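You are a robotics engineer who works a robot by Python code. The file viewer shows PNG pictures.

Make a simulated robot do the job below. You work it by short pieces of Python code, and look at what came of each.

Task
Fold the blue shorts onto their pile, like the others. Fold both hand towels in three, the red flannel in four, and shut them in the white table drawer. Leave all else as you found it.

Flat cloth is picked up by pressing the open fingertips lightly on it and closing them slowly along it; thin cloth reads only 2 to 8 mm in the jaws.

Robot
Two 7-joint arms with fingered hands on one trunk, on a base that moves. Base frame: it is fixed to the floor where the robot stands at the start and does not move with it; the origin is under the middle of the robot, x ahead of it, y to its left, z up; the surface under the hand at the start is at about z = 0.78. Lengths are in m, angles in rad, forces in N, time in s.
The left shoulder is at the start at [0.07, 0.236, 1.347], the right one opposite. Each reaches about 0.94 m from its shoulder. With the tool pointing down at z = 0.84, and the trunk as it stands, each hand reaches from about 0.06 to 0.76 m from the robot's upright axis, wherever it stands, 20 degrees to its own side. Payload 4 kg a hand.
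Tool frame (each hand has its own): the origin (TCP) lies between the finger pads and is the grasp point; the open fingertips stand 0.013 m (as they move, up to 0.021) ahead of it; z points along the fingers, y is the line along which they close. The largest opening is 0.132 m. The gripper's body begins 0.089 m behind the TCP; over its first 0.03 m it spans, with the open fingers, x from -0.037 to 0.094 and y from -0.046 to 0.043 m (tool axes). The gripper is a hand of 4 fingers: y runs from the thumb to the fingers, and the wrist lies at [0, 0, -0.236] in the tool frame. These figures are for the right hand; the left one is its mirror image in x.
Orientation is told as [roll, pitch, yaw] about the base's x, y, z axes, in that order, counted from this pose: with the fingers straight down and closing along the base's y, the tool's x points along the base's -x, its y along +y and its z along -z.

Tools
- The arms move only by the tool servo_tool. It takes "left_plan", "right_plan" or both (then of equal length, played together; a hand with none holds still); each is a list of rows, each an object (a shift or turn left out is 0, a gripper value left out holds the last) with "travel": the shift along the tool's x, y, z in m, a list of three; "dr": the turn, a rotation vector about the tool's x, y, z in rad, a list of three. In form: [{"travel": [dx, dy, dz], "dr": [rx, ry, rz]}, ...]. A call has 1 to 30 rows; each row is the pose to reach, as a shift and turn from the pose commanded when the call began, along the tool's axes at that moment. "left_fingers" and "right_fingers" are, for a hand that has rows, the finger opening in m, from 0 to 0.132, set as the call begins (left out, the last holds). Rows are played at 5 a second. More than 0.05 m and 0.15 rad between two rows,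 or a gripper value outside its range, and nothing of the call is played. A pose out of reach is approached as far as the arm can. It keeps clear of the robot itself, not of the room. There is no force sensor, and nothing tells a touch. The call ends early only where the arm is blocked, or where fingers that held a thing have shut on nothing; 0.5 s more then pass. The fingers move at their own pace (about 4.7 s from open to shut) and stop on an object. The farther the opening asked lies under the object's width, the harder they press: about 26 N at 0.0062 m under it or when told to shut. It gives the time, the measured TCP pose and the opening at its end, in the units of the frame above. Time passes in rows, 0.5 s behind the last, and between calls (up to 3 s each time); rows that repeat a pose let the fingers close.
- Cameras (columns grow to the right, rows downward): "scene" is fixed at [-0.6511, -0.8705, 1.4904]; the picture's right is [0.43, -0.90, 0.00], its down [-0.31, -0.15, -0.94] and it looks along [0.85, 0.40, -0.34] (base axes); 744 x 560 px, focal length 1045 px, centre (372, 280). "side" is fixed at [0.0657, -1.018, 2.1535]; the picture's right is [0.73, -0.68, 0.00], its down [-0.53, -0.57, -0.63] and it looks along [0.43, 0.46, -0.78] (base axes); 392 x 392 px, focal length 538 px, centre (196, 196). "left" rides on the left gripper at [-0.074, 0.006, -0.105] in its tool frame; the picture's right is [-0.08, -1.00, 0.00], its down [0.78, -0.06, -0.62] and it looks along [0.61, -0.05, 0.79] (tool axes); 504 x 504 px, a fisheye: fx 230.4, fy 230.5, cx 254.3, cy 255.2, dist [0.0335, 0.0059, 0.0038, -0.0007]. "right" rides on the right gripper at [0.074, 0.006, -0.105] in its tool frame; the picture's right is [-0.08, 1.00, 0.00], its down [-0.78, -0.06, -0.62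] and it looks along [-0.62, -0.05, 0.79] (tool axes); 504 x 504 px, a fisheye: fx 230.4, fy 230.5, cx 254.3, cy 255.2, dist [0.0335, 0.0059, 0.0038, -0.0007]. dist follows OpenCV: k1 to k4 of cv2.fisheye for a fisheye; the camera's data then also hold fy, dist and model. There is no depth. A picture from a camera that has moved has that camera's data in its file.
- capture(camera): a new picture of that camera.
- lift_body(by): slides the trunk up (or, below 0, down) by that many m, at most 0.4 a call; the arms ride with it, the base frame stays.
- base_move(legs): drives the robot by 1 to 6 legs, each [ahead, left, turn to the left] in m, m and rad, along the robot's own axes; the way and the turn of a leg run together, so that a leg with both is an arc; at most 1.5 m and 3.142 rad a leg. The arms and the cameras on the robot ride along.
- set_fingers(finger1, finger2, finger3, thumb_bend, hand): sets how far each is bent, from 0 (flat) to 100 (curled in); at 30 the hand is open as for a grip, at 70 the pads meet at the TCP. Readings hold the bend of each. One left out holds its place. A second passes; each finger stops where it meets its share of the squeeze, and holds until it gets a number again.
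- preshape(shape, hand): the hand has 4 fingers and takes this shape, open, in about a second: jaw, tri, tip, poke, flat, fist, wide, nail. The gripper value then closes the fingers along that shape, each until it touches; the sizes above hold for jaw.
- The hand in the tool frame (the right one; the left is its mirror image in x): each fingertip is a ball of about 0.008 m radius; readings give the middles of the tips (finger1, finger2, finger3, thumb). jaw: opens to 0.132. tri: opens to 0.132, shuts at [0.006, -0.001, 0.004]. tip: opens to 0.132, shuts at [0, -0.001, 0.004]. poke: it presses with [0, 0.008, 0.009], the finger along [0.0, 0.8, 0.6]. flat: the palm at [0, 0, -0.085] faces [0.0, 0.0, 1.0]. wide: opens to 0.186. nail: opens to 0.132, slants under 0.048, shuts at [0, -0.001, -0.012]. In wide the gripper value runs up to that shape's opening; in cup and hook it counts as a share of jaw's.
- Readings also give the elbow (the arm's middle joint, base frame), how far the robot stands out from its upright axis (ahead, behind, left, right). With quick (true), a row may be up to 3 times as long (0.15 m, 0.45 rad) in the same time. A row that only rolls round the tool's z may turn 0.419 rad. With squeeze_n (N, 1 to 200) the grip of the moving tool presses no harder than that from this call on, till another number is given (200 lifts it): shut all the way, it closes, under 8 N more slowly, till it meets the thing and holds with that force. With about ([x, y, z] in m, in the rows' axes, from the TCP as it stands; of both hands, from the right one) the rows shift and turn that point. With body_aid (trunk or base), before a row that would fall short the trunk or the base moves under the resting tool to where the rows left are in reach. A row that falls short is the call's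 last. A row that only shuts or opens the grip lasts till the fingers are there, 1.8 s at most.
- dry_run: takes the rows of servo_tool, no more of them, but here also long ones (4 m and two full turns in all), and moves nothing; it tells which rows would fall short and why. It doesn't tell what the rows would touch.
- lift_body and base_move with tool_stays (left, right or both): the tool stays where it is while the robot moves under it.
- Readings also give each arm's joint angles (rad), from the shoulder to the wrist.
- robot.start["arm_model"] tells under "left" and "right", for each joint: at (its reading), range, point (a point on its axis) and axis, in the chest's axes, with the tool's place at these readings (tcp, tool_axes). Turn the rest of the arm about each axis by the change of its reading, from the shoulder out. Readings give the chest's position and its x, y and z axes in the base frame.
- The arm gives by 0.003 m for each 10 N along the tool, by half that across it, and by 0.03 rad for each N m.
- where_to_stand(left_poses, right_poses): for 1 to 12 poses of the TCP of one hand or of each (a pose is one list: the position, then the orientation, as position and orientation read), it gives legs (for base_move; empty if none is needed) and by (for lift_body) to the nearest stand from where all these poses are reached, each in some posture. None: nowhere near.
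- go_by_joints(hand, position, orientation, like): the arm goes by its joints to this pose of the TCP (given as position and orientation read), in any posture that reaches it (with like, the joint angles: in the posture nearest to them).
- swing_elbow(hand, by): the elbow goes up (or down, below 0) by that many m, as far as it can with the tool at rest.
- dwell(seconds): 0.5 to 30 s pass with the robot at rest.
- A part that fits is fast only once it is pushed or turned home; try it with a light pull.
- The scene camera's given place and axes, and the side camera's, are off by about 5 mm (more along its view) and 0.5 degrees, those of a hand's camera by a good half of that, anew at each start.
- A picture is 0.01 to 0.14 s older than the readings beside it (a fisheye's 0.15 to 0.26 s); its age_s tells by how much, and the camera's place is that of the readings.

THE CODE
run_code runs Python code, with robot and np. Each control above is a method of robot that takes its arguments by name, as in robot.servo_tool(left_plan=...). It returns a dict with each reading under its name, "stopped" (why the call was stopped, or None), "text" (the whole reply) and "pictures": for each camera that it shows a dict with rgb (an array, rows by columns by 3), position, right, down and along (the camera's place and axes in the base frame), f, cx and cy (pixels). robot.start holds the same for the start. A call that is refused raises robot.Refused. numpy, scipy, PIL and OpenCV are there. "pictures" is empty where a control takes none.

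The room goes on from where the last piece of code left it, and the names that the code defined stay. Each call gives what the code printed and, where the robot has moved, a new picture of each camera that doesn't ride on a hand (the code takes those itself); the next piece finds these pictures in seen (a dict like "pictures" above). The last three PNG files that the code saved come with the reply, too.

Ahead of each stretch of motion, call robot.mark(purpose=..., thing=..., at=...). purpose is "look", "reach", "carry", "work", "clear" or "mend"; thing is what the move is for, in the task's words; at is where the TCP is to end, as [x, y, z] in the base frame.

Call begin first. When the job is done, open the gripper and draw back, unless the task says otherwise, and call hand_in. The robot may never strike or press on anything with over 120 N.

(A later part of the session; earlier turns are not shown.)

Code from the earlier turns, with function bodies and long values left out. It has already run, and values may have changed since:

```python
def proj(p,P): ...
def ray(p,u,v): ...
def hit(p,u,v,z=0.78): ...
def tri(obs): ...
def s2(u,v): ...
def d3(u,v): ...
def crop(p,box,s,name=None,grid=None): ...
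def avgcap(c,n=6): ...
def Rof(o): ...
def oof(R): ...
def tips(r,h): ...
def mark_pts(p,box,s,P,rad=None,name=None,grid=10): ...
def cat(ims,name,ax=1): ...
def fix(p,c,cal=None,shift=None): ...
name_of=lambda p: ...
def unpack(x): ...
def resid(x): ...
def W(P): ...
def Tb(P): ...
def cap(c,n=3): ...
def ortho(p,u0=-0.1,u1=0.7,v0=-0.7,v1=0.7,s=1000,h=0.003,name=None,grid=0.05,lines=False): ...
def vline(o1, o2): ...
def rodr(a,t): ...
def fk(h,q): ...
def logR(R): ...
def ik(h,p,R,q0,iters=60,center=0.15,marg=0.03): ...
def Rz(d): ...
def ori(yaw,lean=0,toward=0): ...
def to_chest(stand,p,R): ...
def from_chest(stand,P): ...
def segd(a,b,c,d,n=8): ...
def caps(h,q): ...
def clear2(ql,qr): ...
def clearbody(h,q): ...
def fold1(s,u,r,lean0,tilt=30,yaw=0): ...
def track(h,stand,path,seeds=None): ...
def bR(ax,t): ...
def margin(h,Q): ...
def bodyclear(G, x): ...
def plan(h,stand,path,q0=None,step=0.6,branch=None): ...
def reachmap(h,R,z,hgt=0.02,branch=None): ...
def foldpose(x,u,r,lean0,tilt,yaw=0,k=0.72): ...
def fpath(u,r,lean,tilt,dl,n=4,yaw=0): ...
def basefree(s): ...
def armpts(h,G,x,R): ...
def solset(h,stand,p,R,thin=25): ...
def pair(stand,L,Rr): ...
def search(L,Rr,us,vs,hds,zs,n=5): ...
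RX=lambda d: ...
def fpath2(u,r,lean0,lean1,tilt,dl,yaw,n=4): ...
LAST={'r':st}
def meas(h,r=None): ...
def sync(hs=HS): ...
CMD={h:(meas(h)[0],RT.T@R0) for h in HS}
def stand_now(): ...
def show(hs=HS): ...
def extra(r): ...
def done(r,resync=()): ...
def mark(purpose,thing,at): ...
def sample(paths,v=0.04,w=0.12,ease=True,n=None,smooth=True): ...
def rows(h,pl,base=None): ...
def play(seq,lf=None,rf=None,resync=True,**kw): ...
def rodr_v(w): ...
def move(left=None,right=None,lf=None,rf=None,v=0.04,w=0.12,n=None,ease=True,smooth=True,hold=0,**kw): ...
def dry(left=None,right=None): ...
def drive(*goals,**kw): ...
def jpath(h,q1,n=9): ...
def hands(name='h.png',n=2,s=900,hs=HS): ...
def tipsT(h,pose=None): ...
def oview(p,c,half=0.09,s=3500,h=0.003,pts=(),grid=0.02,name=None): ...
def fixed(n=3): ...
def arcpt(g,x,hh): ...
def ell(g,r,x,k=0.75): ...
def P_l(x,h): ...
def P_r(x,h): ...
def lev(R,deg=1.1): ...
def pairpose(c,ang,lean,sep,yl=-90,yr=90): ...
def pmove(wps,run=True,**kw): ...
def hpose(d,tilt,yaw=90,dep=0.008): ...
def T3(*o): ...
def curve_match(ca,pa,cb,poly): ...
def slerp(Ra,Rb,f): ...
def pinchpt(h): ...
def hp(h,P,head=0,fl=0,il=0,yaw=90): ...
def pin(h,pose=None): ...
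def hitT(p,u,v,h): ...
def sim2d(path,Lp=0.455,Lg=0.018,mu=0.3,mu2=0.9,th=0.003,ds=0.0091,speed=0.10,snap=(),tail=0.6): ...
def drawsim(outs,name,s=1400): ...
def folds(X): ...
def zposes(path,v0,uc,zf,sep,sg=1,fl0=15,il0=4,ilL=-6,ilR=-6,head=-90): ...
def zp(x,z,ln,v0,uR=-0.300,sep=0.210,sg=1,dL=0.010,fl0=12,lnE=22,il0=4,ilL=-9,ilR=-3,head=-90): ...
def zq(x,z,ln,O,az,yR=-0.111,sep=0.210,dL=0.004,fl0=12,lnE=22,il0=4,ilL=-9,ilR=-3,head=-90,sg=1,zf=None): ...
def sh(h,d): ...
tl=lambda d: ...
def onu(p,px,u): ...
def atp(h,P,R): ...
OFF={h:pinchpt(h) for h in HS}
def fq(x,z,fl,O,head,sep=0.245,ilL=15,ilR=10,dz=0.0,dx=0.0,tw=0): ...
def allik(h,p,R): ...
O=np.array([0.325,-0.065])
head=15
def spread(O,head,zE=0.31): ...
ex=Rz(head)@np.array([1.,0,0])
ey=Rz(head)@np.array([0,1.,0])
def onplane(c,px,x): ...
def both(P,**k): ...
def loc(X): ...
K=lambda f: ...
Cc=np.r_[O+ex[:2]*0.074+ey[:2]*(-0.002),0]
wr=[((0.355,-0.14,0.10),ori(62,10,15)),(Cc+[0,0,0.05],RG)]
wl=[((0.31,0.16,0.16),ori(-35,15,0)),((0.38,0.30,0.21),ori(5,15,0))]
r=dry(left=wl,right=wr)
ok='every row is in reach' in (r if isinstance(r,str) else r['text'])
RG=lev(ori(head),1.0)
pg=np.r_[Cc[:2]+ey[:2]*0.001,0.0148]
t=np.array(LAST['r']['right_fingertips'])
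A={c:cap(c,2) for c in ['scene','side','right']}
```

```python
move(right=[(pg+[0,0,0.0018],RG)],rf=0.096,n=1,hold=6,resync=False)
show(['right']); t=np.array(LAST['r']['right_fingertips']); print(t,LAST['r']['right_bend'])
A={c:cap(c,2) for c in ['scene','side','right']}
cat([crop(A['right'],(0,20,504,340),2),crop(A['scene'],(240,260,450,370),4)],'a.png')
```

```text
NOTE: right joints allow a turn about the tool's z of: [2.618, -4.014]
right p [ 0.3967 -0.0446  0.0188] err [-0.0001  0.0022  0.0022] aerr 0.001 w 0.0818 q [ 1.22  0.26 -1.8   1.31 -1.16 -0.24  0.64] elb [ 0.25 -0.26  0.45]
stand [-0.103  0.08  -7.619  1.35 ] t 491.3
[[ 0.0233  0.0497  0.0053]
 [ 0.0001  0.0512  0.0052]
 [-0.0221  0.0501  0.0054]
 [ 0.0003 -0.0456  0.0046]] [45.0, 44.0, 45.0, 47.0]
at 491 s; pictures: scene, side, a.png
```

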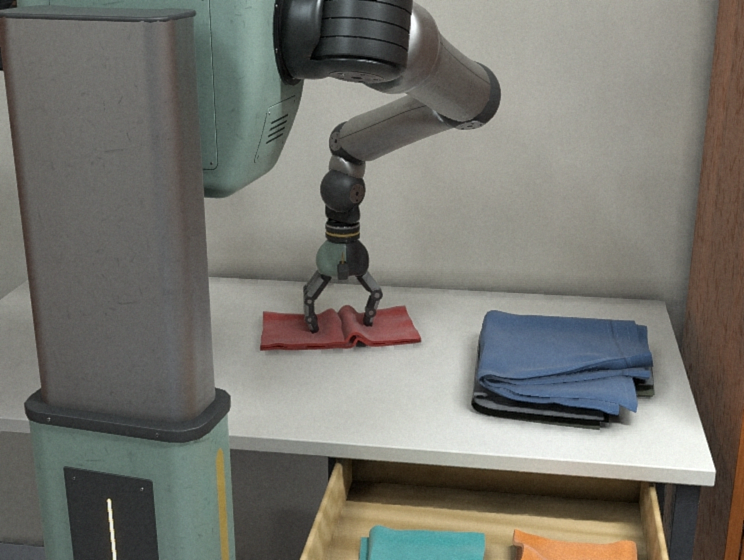

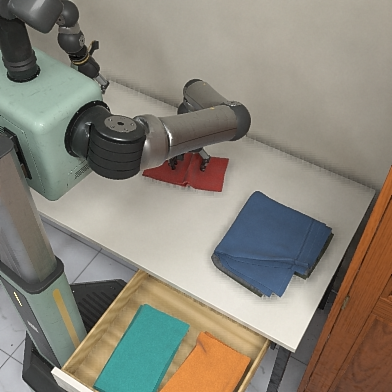

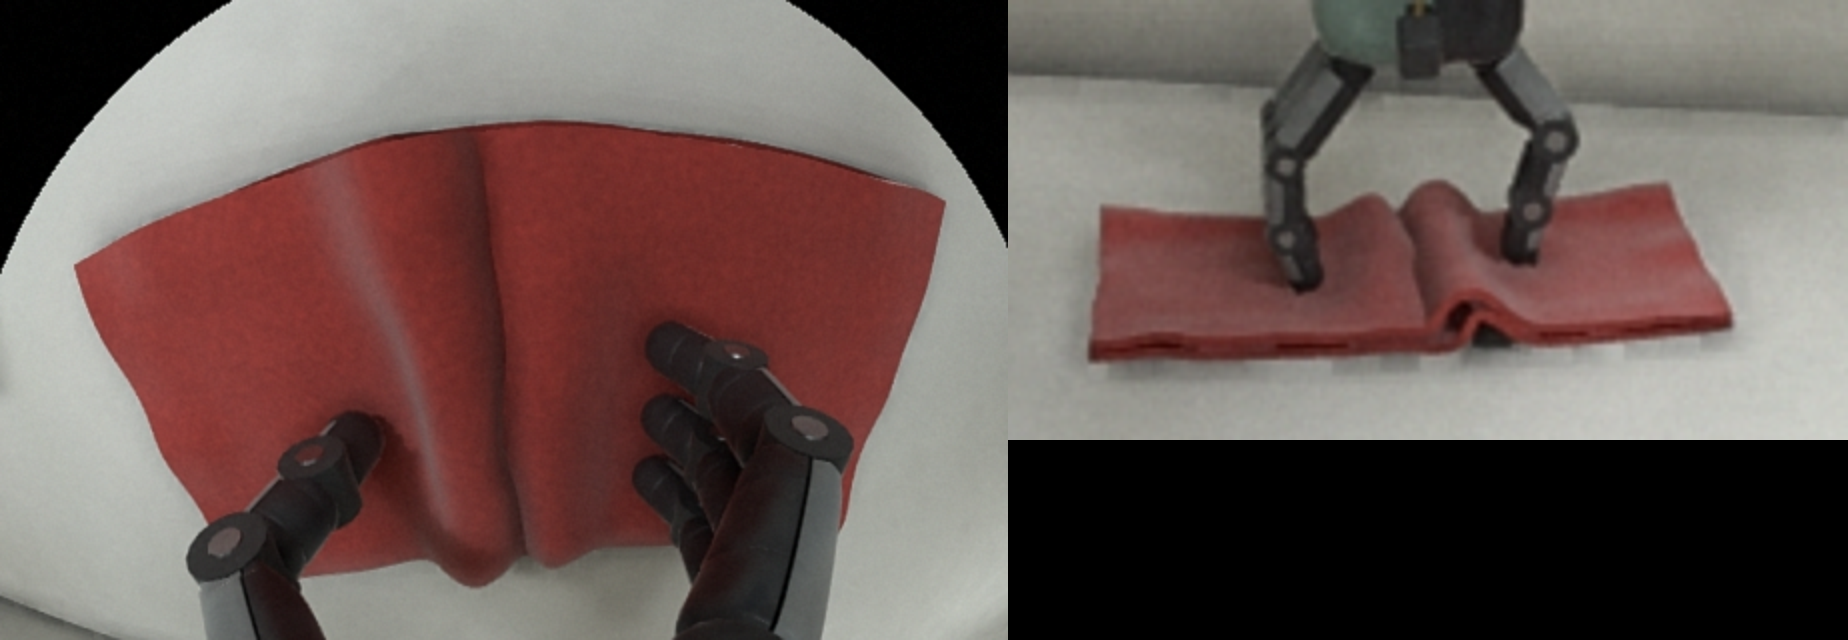

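```python
move(right=[(pg+[0,0,0.0008],RG)],rf=0.128,n=1,hold=5,resync=False)
show(['right']); t=np.array(LAST['r']['right_fingertips']); print(t,LAST['r']['right_bend'])
A={c:cap(c,2) for c in ['scene','side','right']}
cat([crop(A['right'],(0,20,504,340),2),crop(A['scene'],(240,260,450,370),4)],'a.png')
```

```text
NOTE: right joints allow a turn about the tool's z of: [2.618, -4.014]
right p [ 0.3966 -0.046   0.0169] err [-0.0002  0.0008  0.0013] aerr 0.002 w 0.1284 q [ 1.22  0.26 -1.8   1.31 -1.16 -0.24  0.63] elb [ 0.25 -0.26  0.44]
stand [-0.103  0.08  -7.619  1.35 ] t 493.0
[[ 0.023   0.0743  0.0046]
 [-0.0004  0.0745  0.004 ]
 [-0.0236  0.0748  0.0035]
 [ 0.0001 -0.0769  0.002 ]] [30.0, 30.0, 30.0, 31.0]
at 493 s; pictures: scene, side, a.png
```

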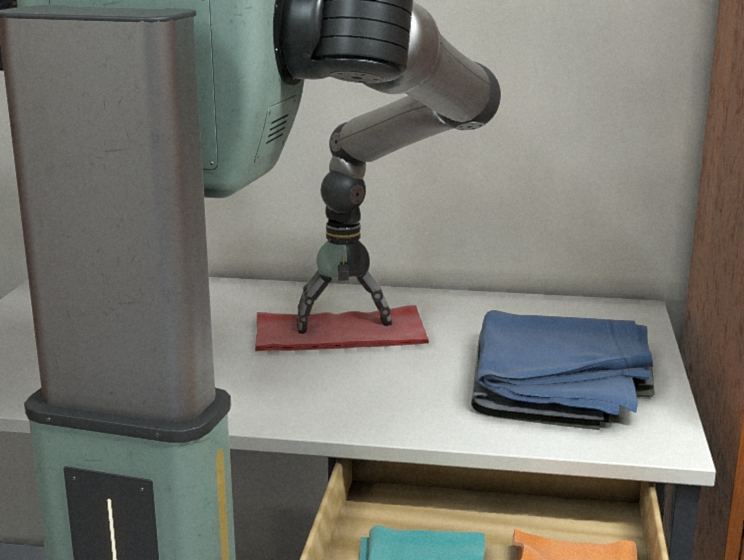

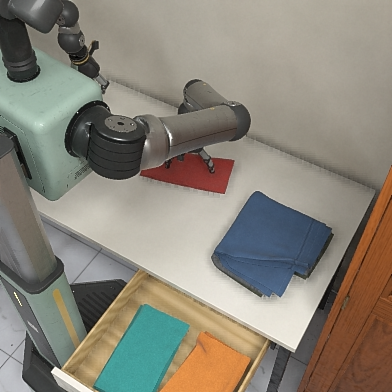

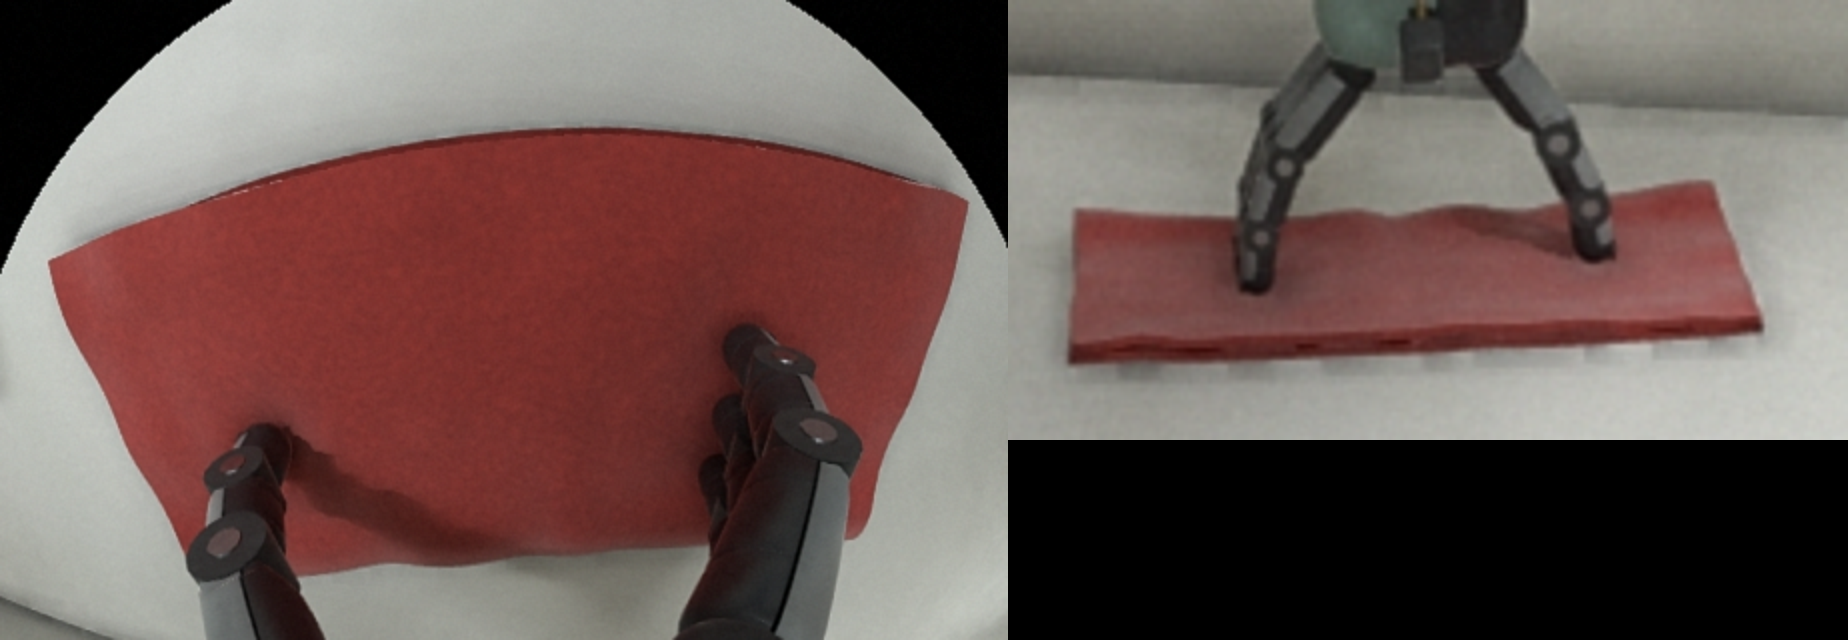

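```python
a=loc(hitT(A['right'],49/2,262/2+20,0.006)); b=loc(hitT(A['right'],968/2,202/2+20,0.006)); print(a,b,(a+b)/2)
a2=loc(hitT(A['scene'],255.5,348,0.004)); b2=loc(hitT(A['scene'],428.5,341,0.004)); print(a2,b2,(a2+b2)/2)
yc=((a+b)[1]/2*0.6+(a2+b2)[1]/2*0.4)+0.001; print(yc)
RG=lev(ori(head),0.9); pg=np.r_[O+ex[:2]*0.078+ey[:2]*yc,0.0163]
mark('reach','red flannel',pg)
sync(['right'])
move(right=[(np.r_[CMD['right'][0][:2],0.03],RG)],n=2,resync=False)
move(right=[(pg+[0,0,0.014],RG)],rf=0.052,n=2,hold=6,resync=False)
print(np.array(LAST['r']['right_fingertips']))
move(right=[(pg,RG)],v=0.006,resync=False); print(LAST['err'],np.array(LAST['r']['right_fingertips']))
A={c:cap(c,2) for c in ['scene','side','right']}
cat([crop(A['right'],(0,20,504,340),2),crop(A['scene'],(240,260,450,370),4)],'a.png')
```

```text
[-0.006 -0.144  0.006] [-0.001  0.159  0.006] [-0.0035  0.0075  0.006 ]
[0.005 0.151 0.004] [ 0.004 -0.144  0.004] [0.0045 0.0035 0.004 ]
0.006900000000000005
NOTE: right joints allow a turn about the tool's z of: [2.443, -4.014]
NOTE: right joints allow a turn about the tool's z of: [2.443, -4.014]
[[ 0.023   0.0337  0.0048]
 [-0.0001  0.0335  0.0057]
 [-0.023   0.0336  0.0046]
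 [-0.0003 -0.0378  0.0033]]
NOTE: right joints allow a turn about the tool's z of: [2.618, -4.014]
{'right': array([ 0.0003, -0.0008,  0.0019])} [[ 0.0232  0.0338  0.0048]
 [ 0.0006  0.0339  0.0049]
 [-0.0228  0.0339  0.0055]
 [ 0.0002 -0.0356  0.0038]]
at 498 s; pictures: scene, side, a.png
```

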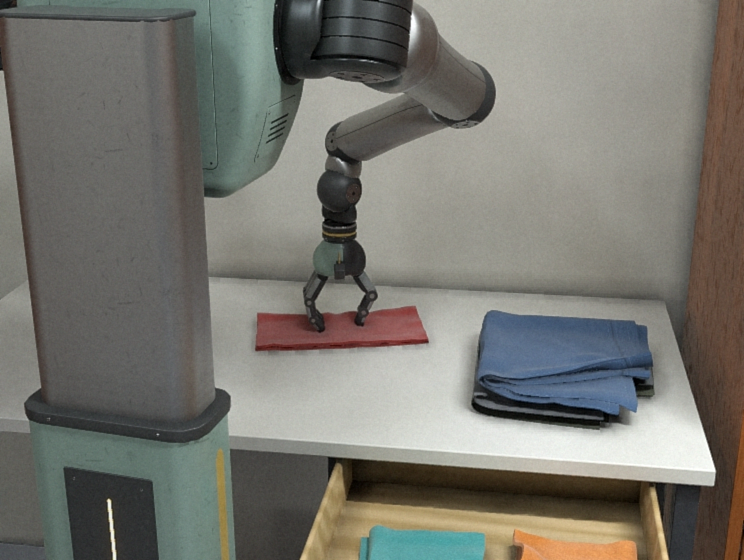

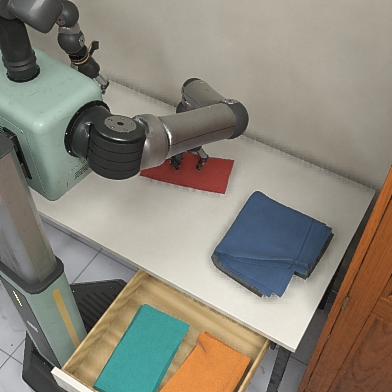

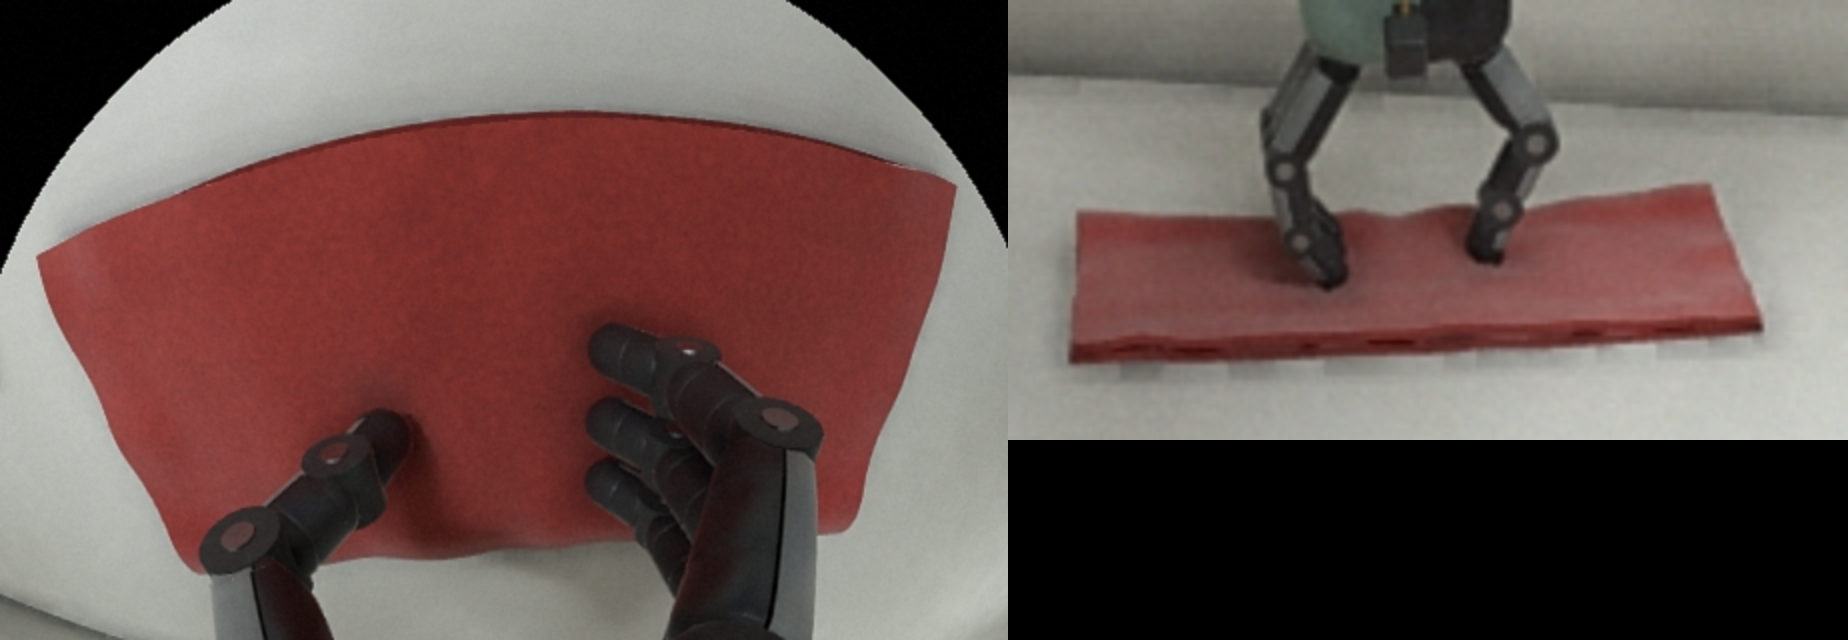

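```python
mark('work','red flannel',pg)
move(right=[(pg,RG)],rf=0.014,n=1,hold=5,resync=False,squeeze_n=15)
show(['right']); t=np.array(LAST['r']['right_fingertips']); print(t,LAST['r']['right_bend'])
A={c:cap(c,2) for c in ['scene','side','right']}
cat([crop(A['right'],(60,20,444,340),3),crop(A['scene'],(250,260,430,370),4)],'a.png')
```

```text
NOTE: right joints allow a turn about the tool's z of: [2.618, -4.014]
right p [ 0.3989 -0.0381  0.0177] err [0.0004 0.0001 0.0014] aerr 0.002 w 0.0197 q [ 1.22  0.24 -1.81  1.29 -1.16 -0.23  0.64] elb [ 0.25 -0.26  0.45]
stand [-0.103  0.08  -7.619  1.351] t 500.1
[[ 0.0234  0.0131  0.0025]
 [ 0.0001  0.0177  0.0036]
 [-0.0231  0.0133  0.0035]
 [-0.0002 -0.0125  0.0018]] [68.0, 65.0, 68.0, 65.0]
at 500 s; pictures: scene, side, a.png
```

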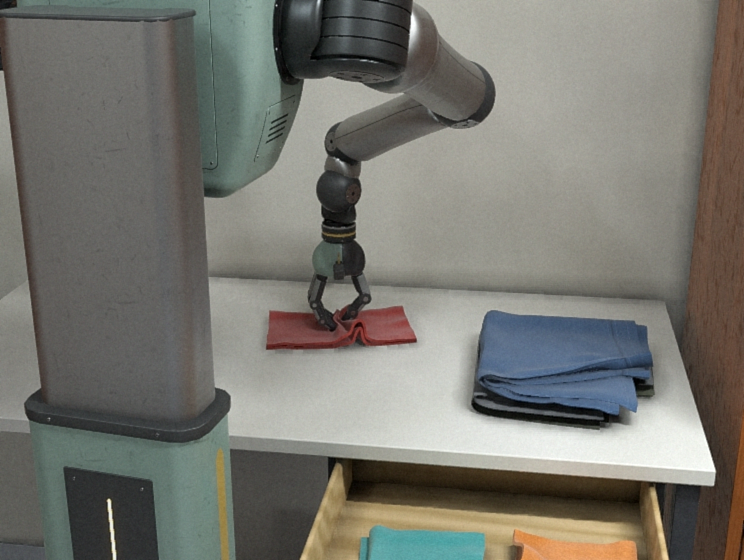

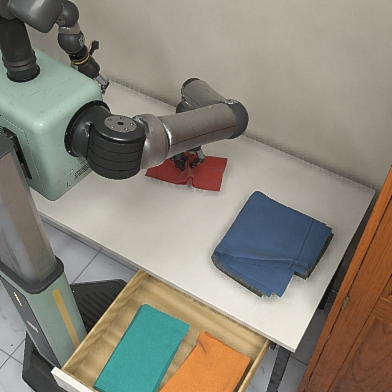

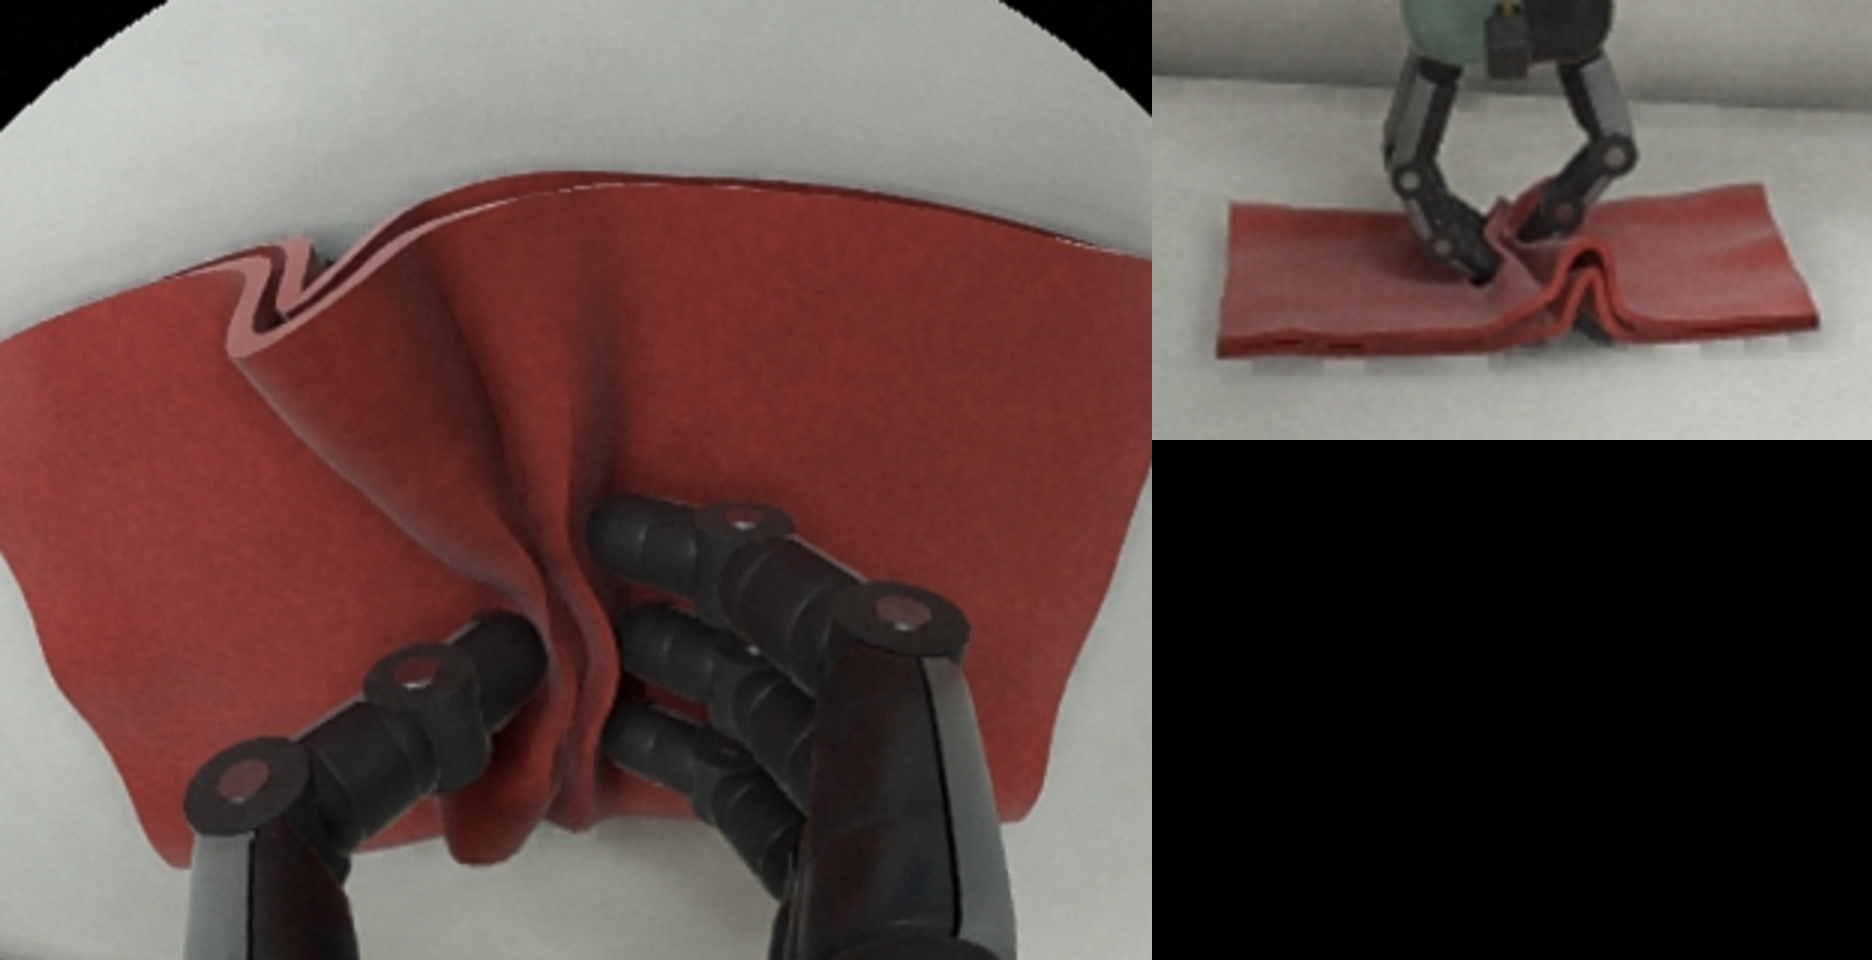

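```python
mark('work','red flannel',pg+[0,0,0.17])
move(right=[(pg+[0,0,0.03],RG)],v=0.007)
move(right=[(pg+[0,0,0.17],ori(head))],v=0.015,hold=1)
show(['right']); t=np.array(LAST['r']['right_fingertips']); print(t,LAST['r']['right_bend'])
A={c:cap(c,2) for c in ['scene','side','right','left']}
cat([crop(A['right'],(100,60,404,360),3),crop(A['scene'],(270,190,420,360),5)],'a.png')
cat([crop(A['side'],(140,100,240,200),7),crop(A['left'],(0,0,504,504),1)],'b.png')
```

```text
NOTE: right joints allow a turn about the tool's z of: [2.443, -4.014]
NOTE: right joints allow a turn about the tool's z of: [2.094, -4.189]
right p [ 0.3982 -0.0389  0.186 ] err [-0.0001 -0.0002 -0.0001] aerr 0.003 w 0.0139 q [ 1.7   0.28 -1.97  1.67 -1.2   0.08  0.98] elb [ 0.27 -0.27  0.6 ]
stand [-0.103  0.08  -7.619  1.35 ] t 505.0
[[ 0.023   0.0151  0.0045]
 [ 0.0002  0.015   0.0045]
 [-0.0234  0.0148  0.0047]
 [-0.0002 -0.0169  0.0039]] [66.0, 66.0, 66.0, 66.0]
at 505 s; pictures: scene, side, a.png, b.png
```

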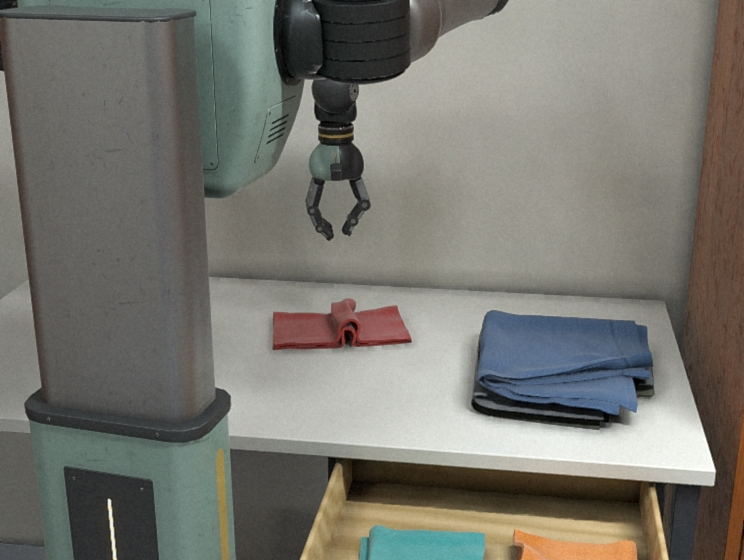

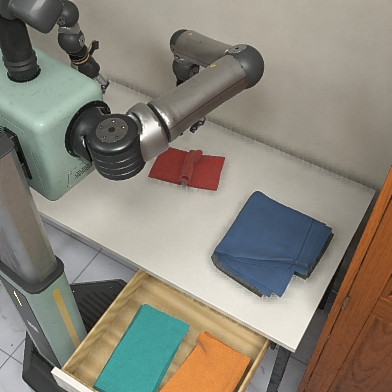

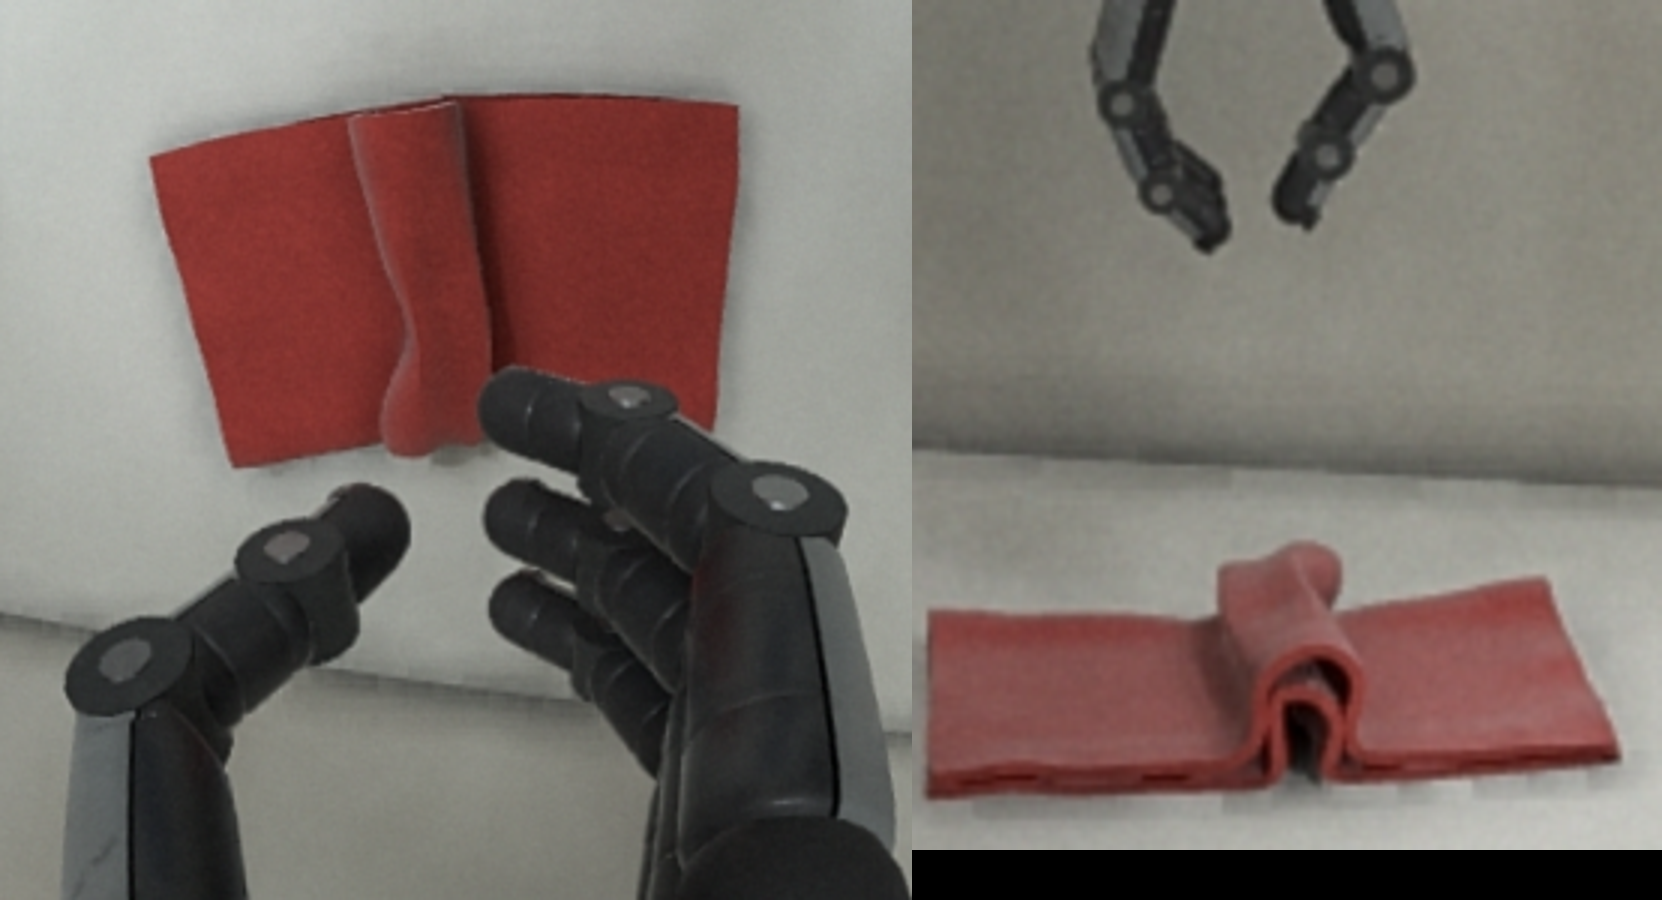

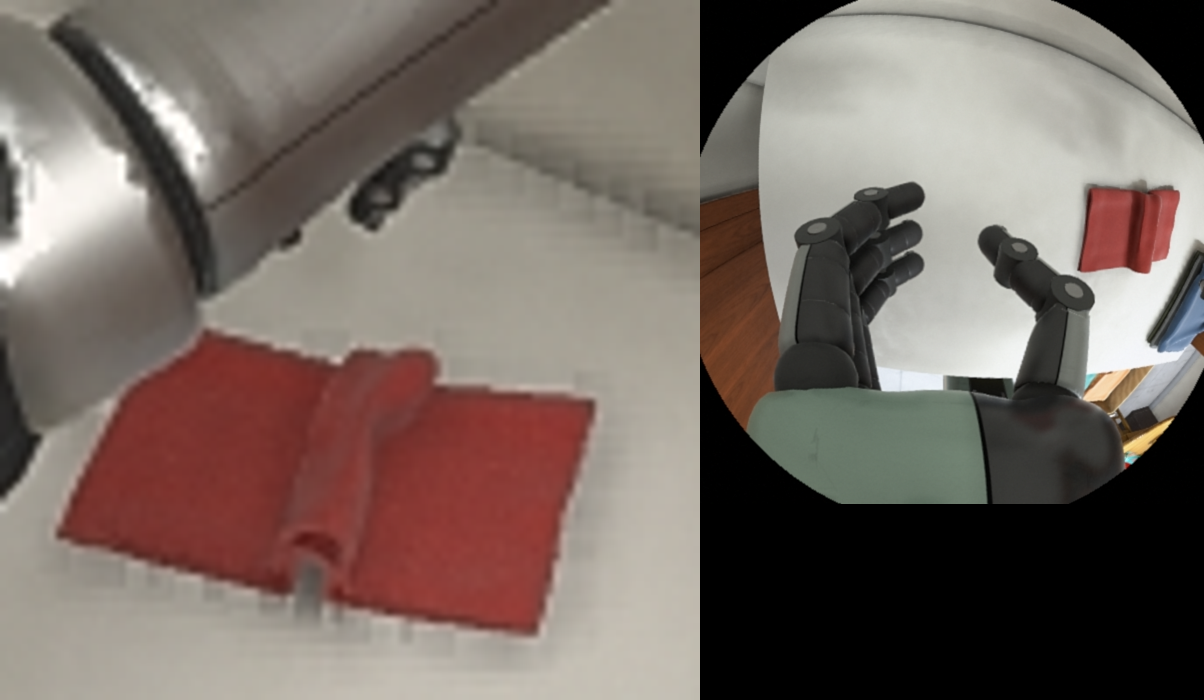

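```python
a=loc(hitT(A['right'],150,112.3,0.006)); b=loc(hitT(A['right'],346.3,95,0.006)); c_=loc(hitT(A['right'],177.7,215.7,0.012)); print(a,b,(a+b)/2,c_)
for px in [(217,99),(254,94),(237,170),(264,170),(228,200),(262,205)]: print(px,loc(hitT(A['right'],*px,0.03)))
sc=lambda x,y:((x-912)/5+270,y/5+190)
print([loc(hitT(A['scene'],*sc(x,y),0.002)) for x,y in [(928,797),(1620,762),(1275,785),(1332,782)]])
print('top',onplane('scene',sc(1312,645),0.0),onplane('scene',sc(1303,688),0.0),onplane('scene',sc(1303,541),0.135))
```

```text
[ 0.001 -0.113  0.006] [0.    0.124 0.006] [0.0005 0.0055 0.006 ] [ 0.147 -0.107  0.012]
(217, 99) [ 0.001 -0.024  0.03 ]
(254, 94) [-0.001  0.015  0.03 ]
(237, 170) [ 0.085 -0.011  0.03 ]
(264, 170) [0.087 0.02  0.03 ]
(228, 200) [ 0.123 -0.028  0.03 ]
(262, 205) [0.133 0.015 0.03 ]
[array([0.   , 0.121, 0.002]), array([ 0.005, -0.115,  0.002]), array([-0.002,  0.005,  0.002]), array([-0.001, -0.015,  0.002])]
top [ 0.    -0.009  0.052] [ 0.    -0.006  0.036] [ 0.135 -0.018  0.038]
at 505 s; pictures: none, as the robot has not moved
```

```python
RG=lev(ori(head),0.9); pg=np.r_[O+ex[:2]*0.078+ey[:2]*0.008,0.0168]
mark('mend','red flannel',pg)
move(right=[(pg+[0,0,0.06],RG),(pg+[0,0,0.012],RG)],rf=0.042,v=0.02)
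move(right=[(pg,RG)],v=0.006,resync=False); print(LAST['err'],np.array(LAST['r']['right_fingertips']))
A={c:cap(c,2) for c in ['scene','side','right']}
cat([crop(A['right'],(60,20,444,340),3),crop(A['scene'],(250,260,430,370),4)],'a.png')
```

```text
NOTE: right joints allow a turn about the tool's z of: [2.443, -4.014]
NOTE: right joints allow a turn about the tool's z of: [2.618, -4.014]
{'right': array([0.0003, 0.0001, 0.0022])} [[ 0.0229  0.0297  0.0046]
 [ 0.0005  0.0293  0.0051]
 [-0.0234  0.0293  0.0052]
 [-0.0005 -0.0303  0.0038]]
at 509 s; pictures: scene, side, a.png
```

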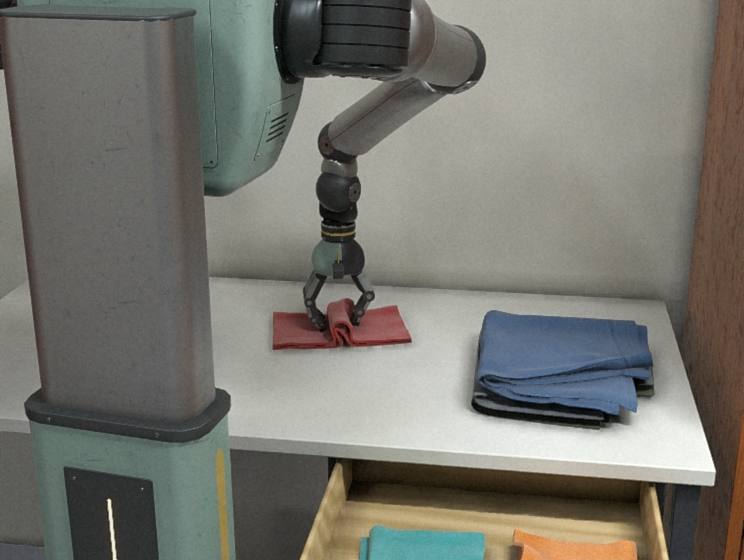

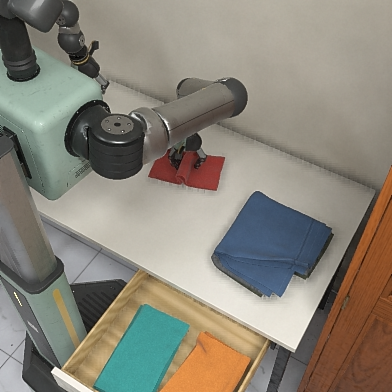

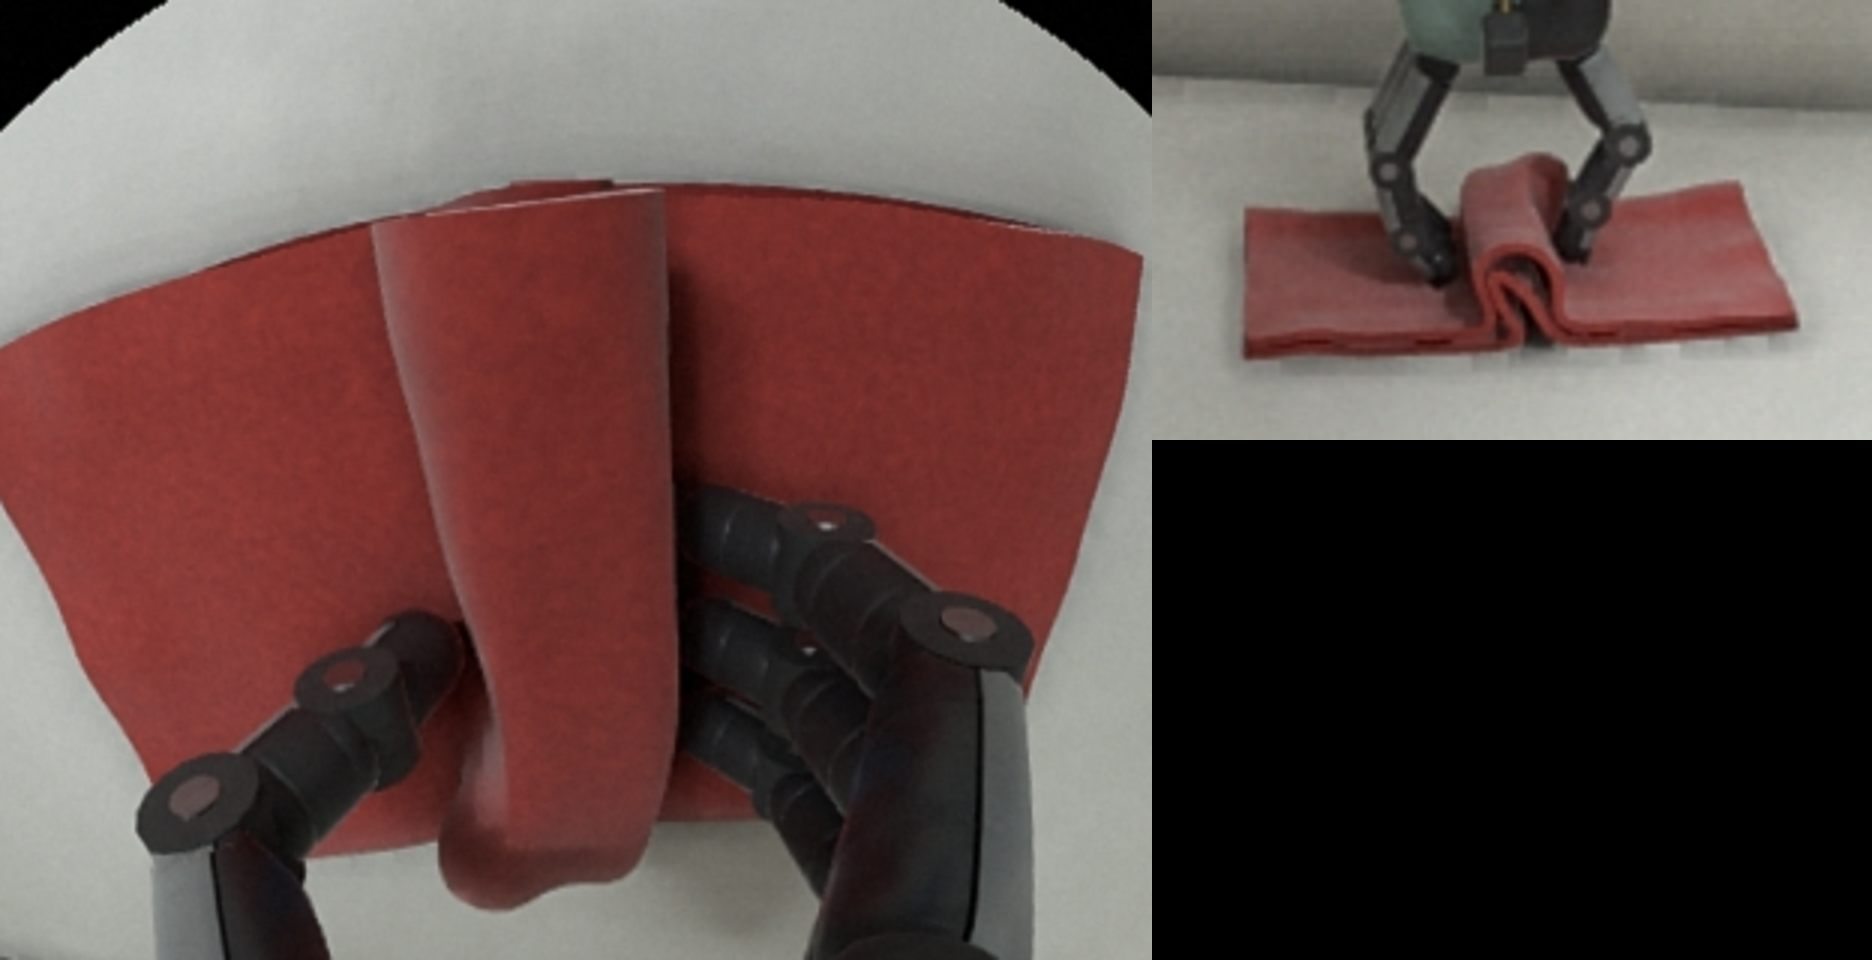

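```python
move(right=[(pg+[0,0,0.001],RG)],rf=0.014,n=1,hold=3,resync=False,squeeze_n=200)
print(np.array(LAST['r']['right_fingertips']),LAST['r']['right_bend'])
done(robot.set_fingers(finger1=67,finger2=74,finger3=67,thumb_bend=71,hand='right'))
t=np.array(LAST['r']['right_fingertips']); print(t,LAST['r']['right_bend'],np.linalg.norm(t[1]-t[3]))
A={c:cap(c,2) for c in ['scene','side','right']}
cat([crop(A['right'],(60,20,444,340),3),crop(A['scene'],(250,260,430,370),4)],'a.png')
```

```text
NOTE: right joints allow a turn about the tool's z of: [2.618, -4.014]
[[ 0.0232  0.0102  0.0019]
 [ 0.0002  0.0151  0.0041]
 [-0.0229  0.0111  0.0016]
 [ 0.     -0.0103 -0.0001]] [70.0, 66.0, 70.0, 67.0]
[[ 0.0233  0.014   0.0045]
 [ 0.0001  0.0141  0.0063]
 [-0.0225  0.0129  0.0053]
 [ 0.0002 -0.0108  0.0029]] [67.0, 66.0, 67.0, 69.0] 0.025131255440188415
at 511 s; pictures: scene, side, a.png
```

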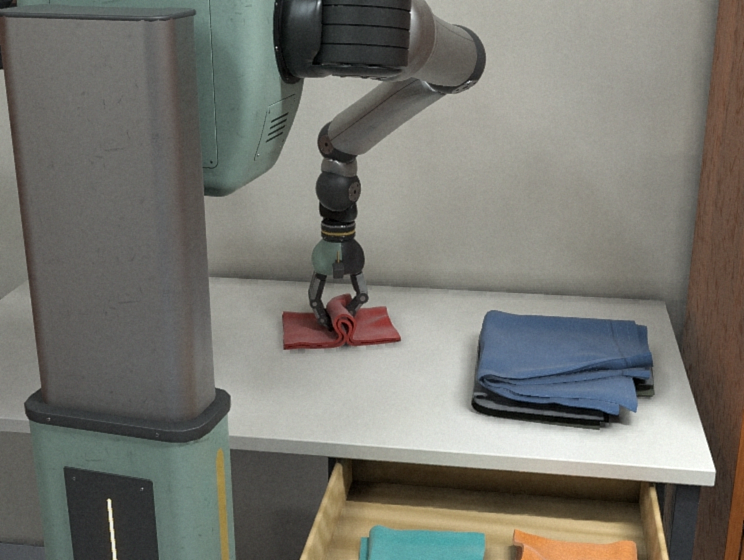

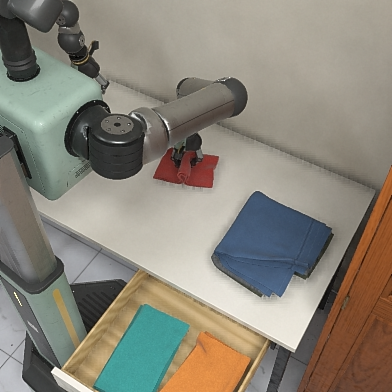

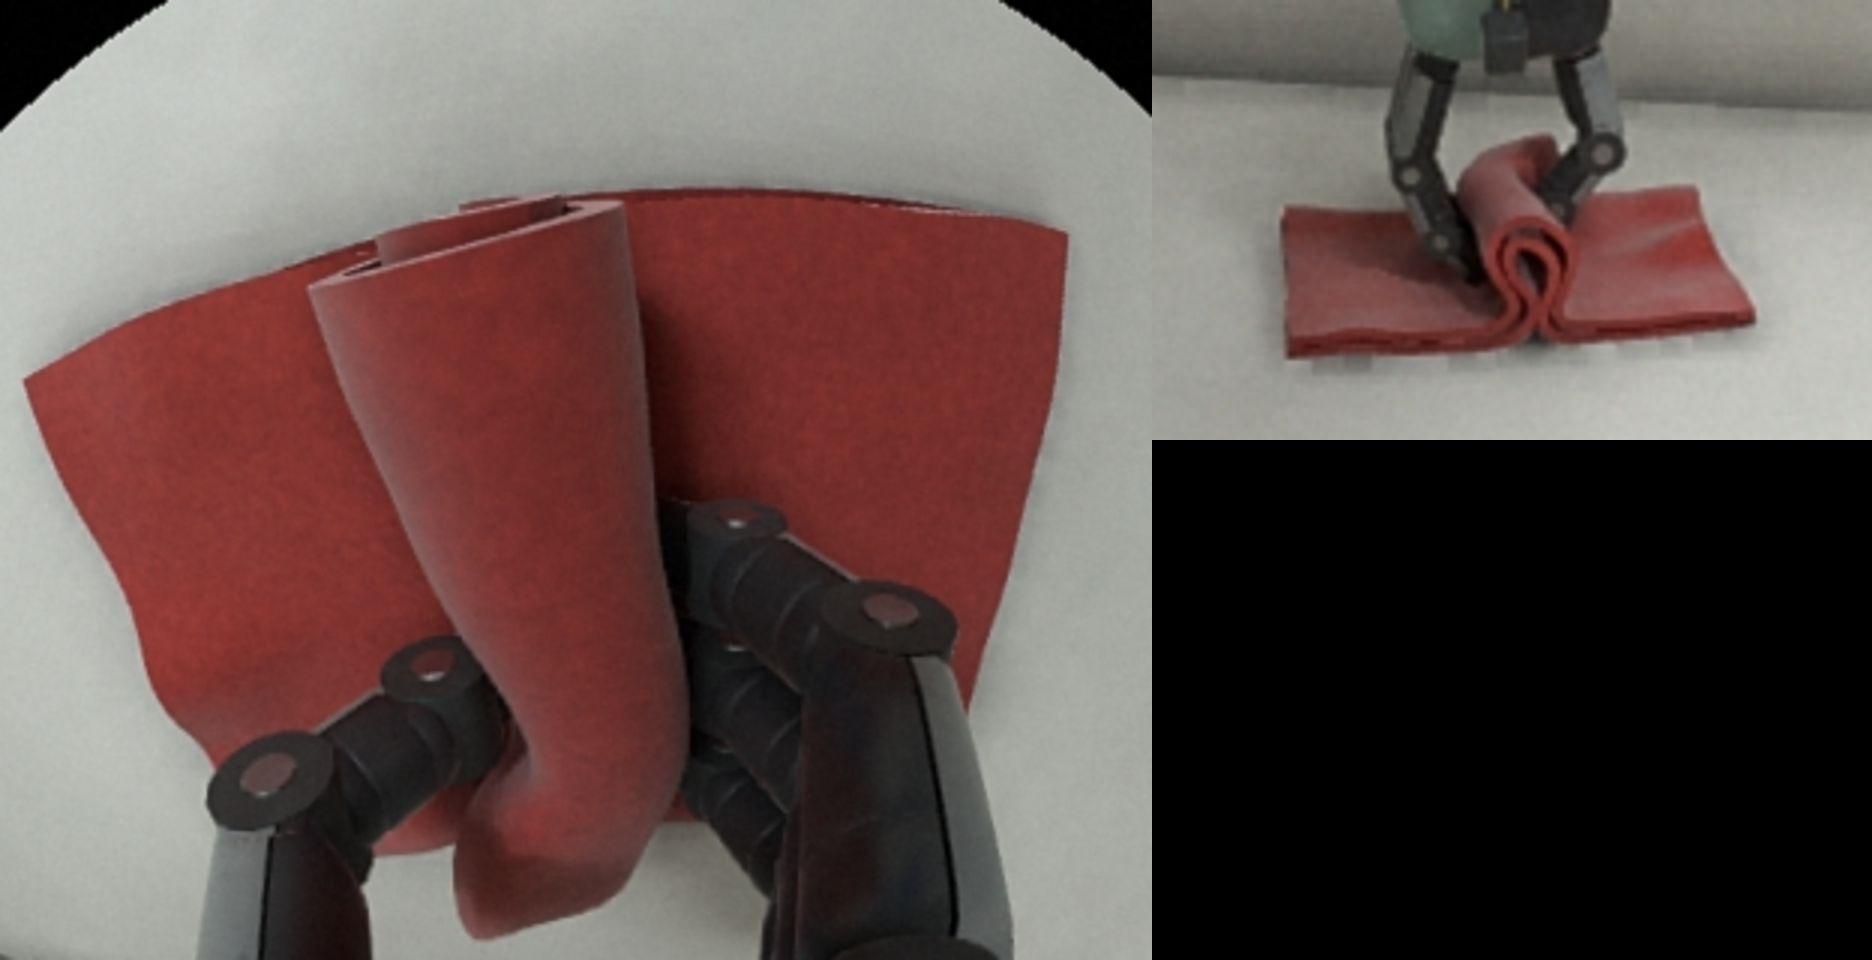

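```python
OFF['right']=pinchpt('right')
mark('work','red flannel',pg+[0,0,0.17])
move(right=[(pg+[0,0,0.03],RG),(pg+[0,0,0.17],ori(head))],v=0.012,hold=1)
show(['right']); t=np.array(LAST['r']['right_fingertips']); print(t,LAST['r']['right_bend'],np.linalg.norm(t[1]-t[3]))
A={c:cap(c,2) for c in ['scene','side','right','left']}
cat([crop(A['right'],(100,60,404,360),3),crop(A['scene'],(270,190,420,360),5,grid=10)],'a.png')
cat([crop(A['side'],(140,100,240,200),7),crop(A['left'],(350,150,504,350),4)],'b.png')
```

```text
NOTE: right joints allow a turn about the tool's z of: [2.094, -4.189]
right p [ 0.3975 -0.0371  0.1874] err [-0.0002 -0.      0.0002] aerr 0.004 w 0.0197 q [ 1.68  0.27 -1.96  1.66 -1.21  0.07  0.99] elb [ 0.27 -0.27  0.6 ]
stand [-0.103  0.08  -7.619  1.355] t 514.6
[[ 0.0224  0.0136  0.0048]
 [ 0.      0.0129  0.0051]
 [-0.0226  0.0138  0.0063]
 [ 0.0002 -0.0117  0.0043]] [67.0, 67.0, 66.0, 69.0] 0.02461381725779242
at 516 s; pictures: scene, side, a.png, b.png
```

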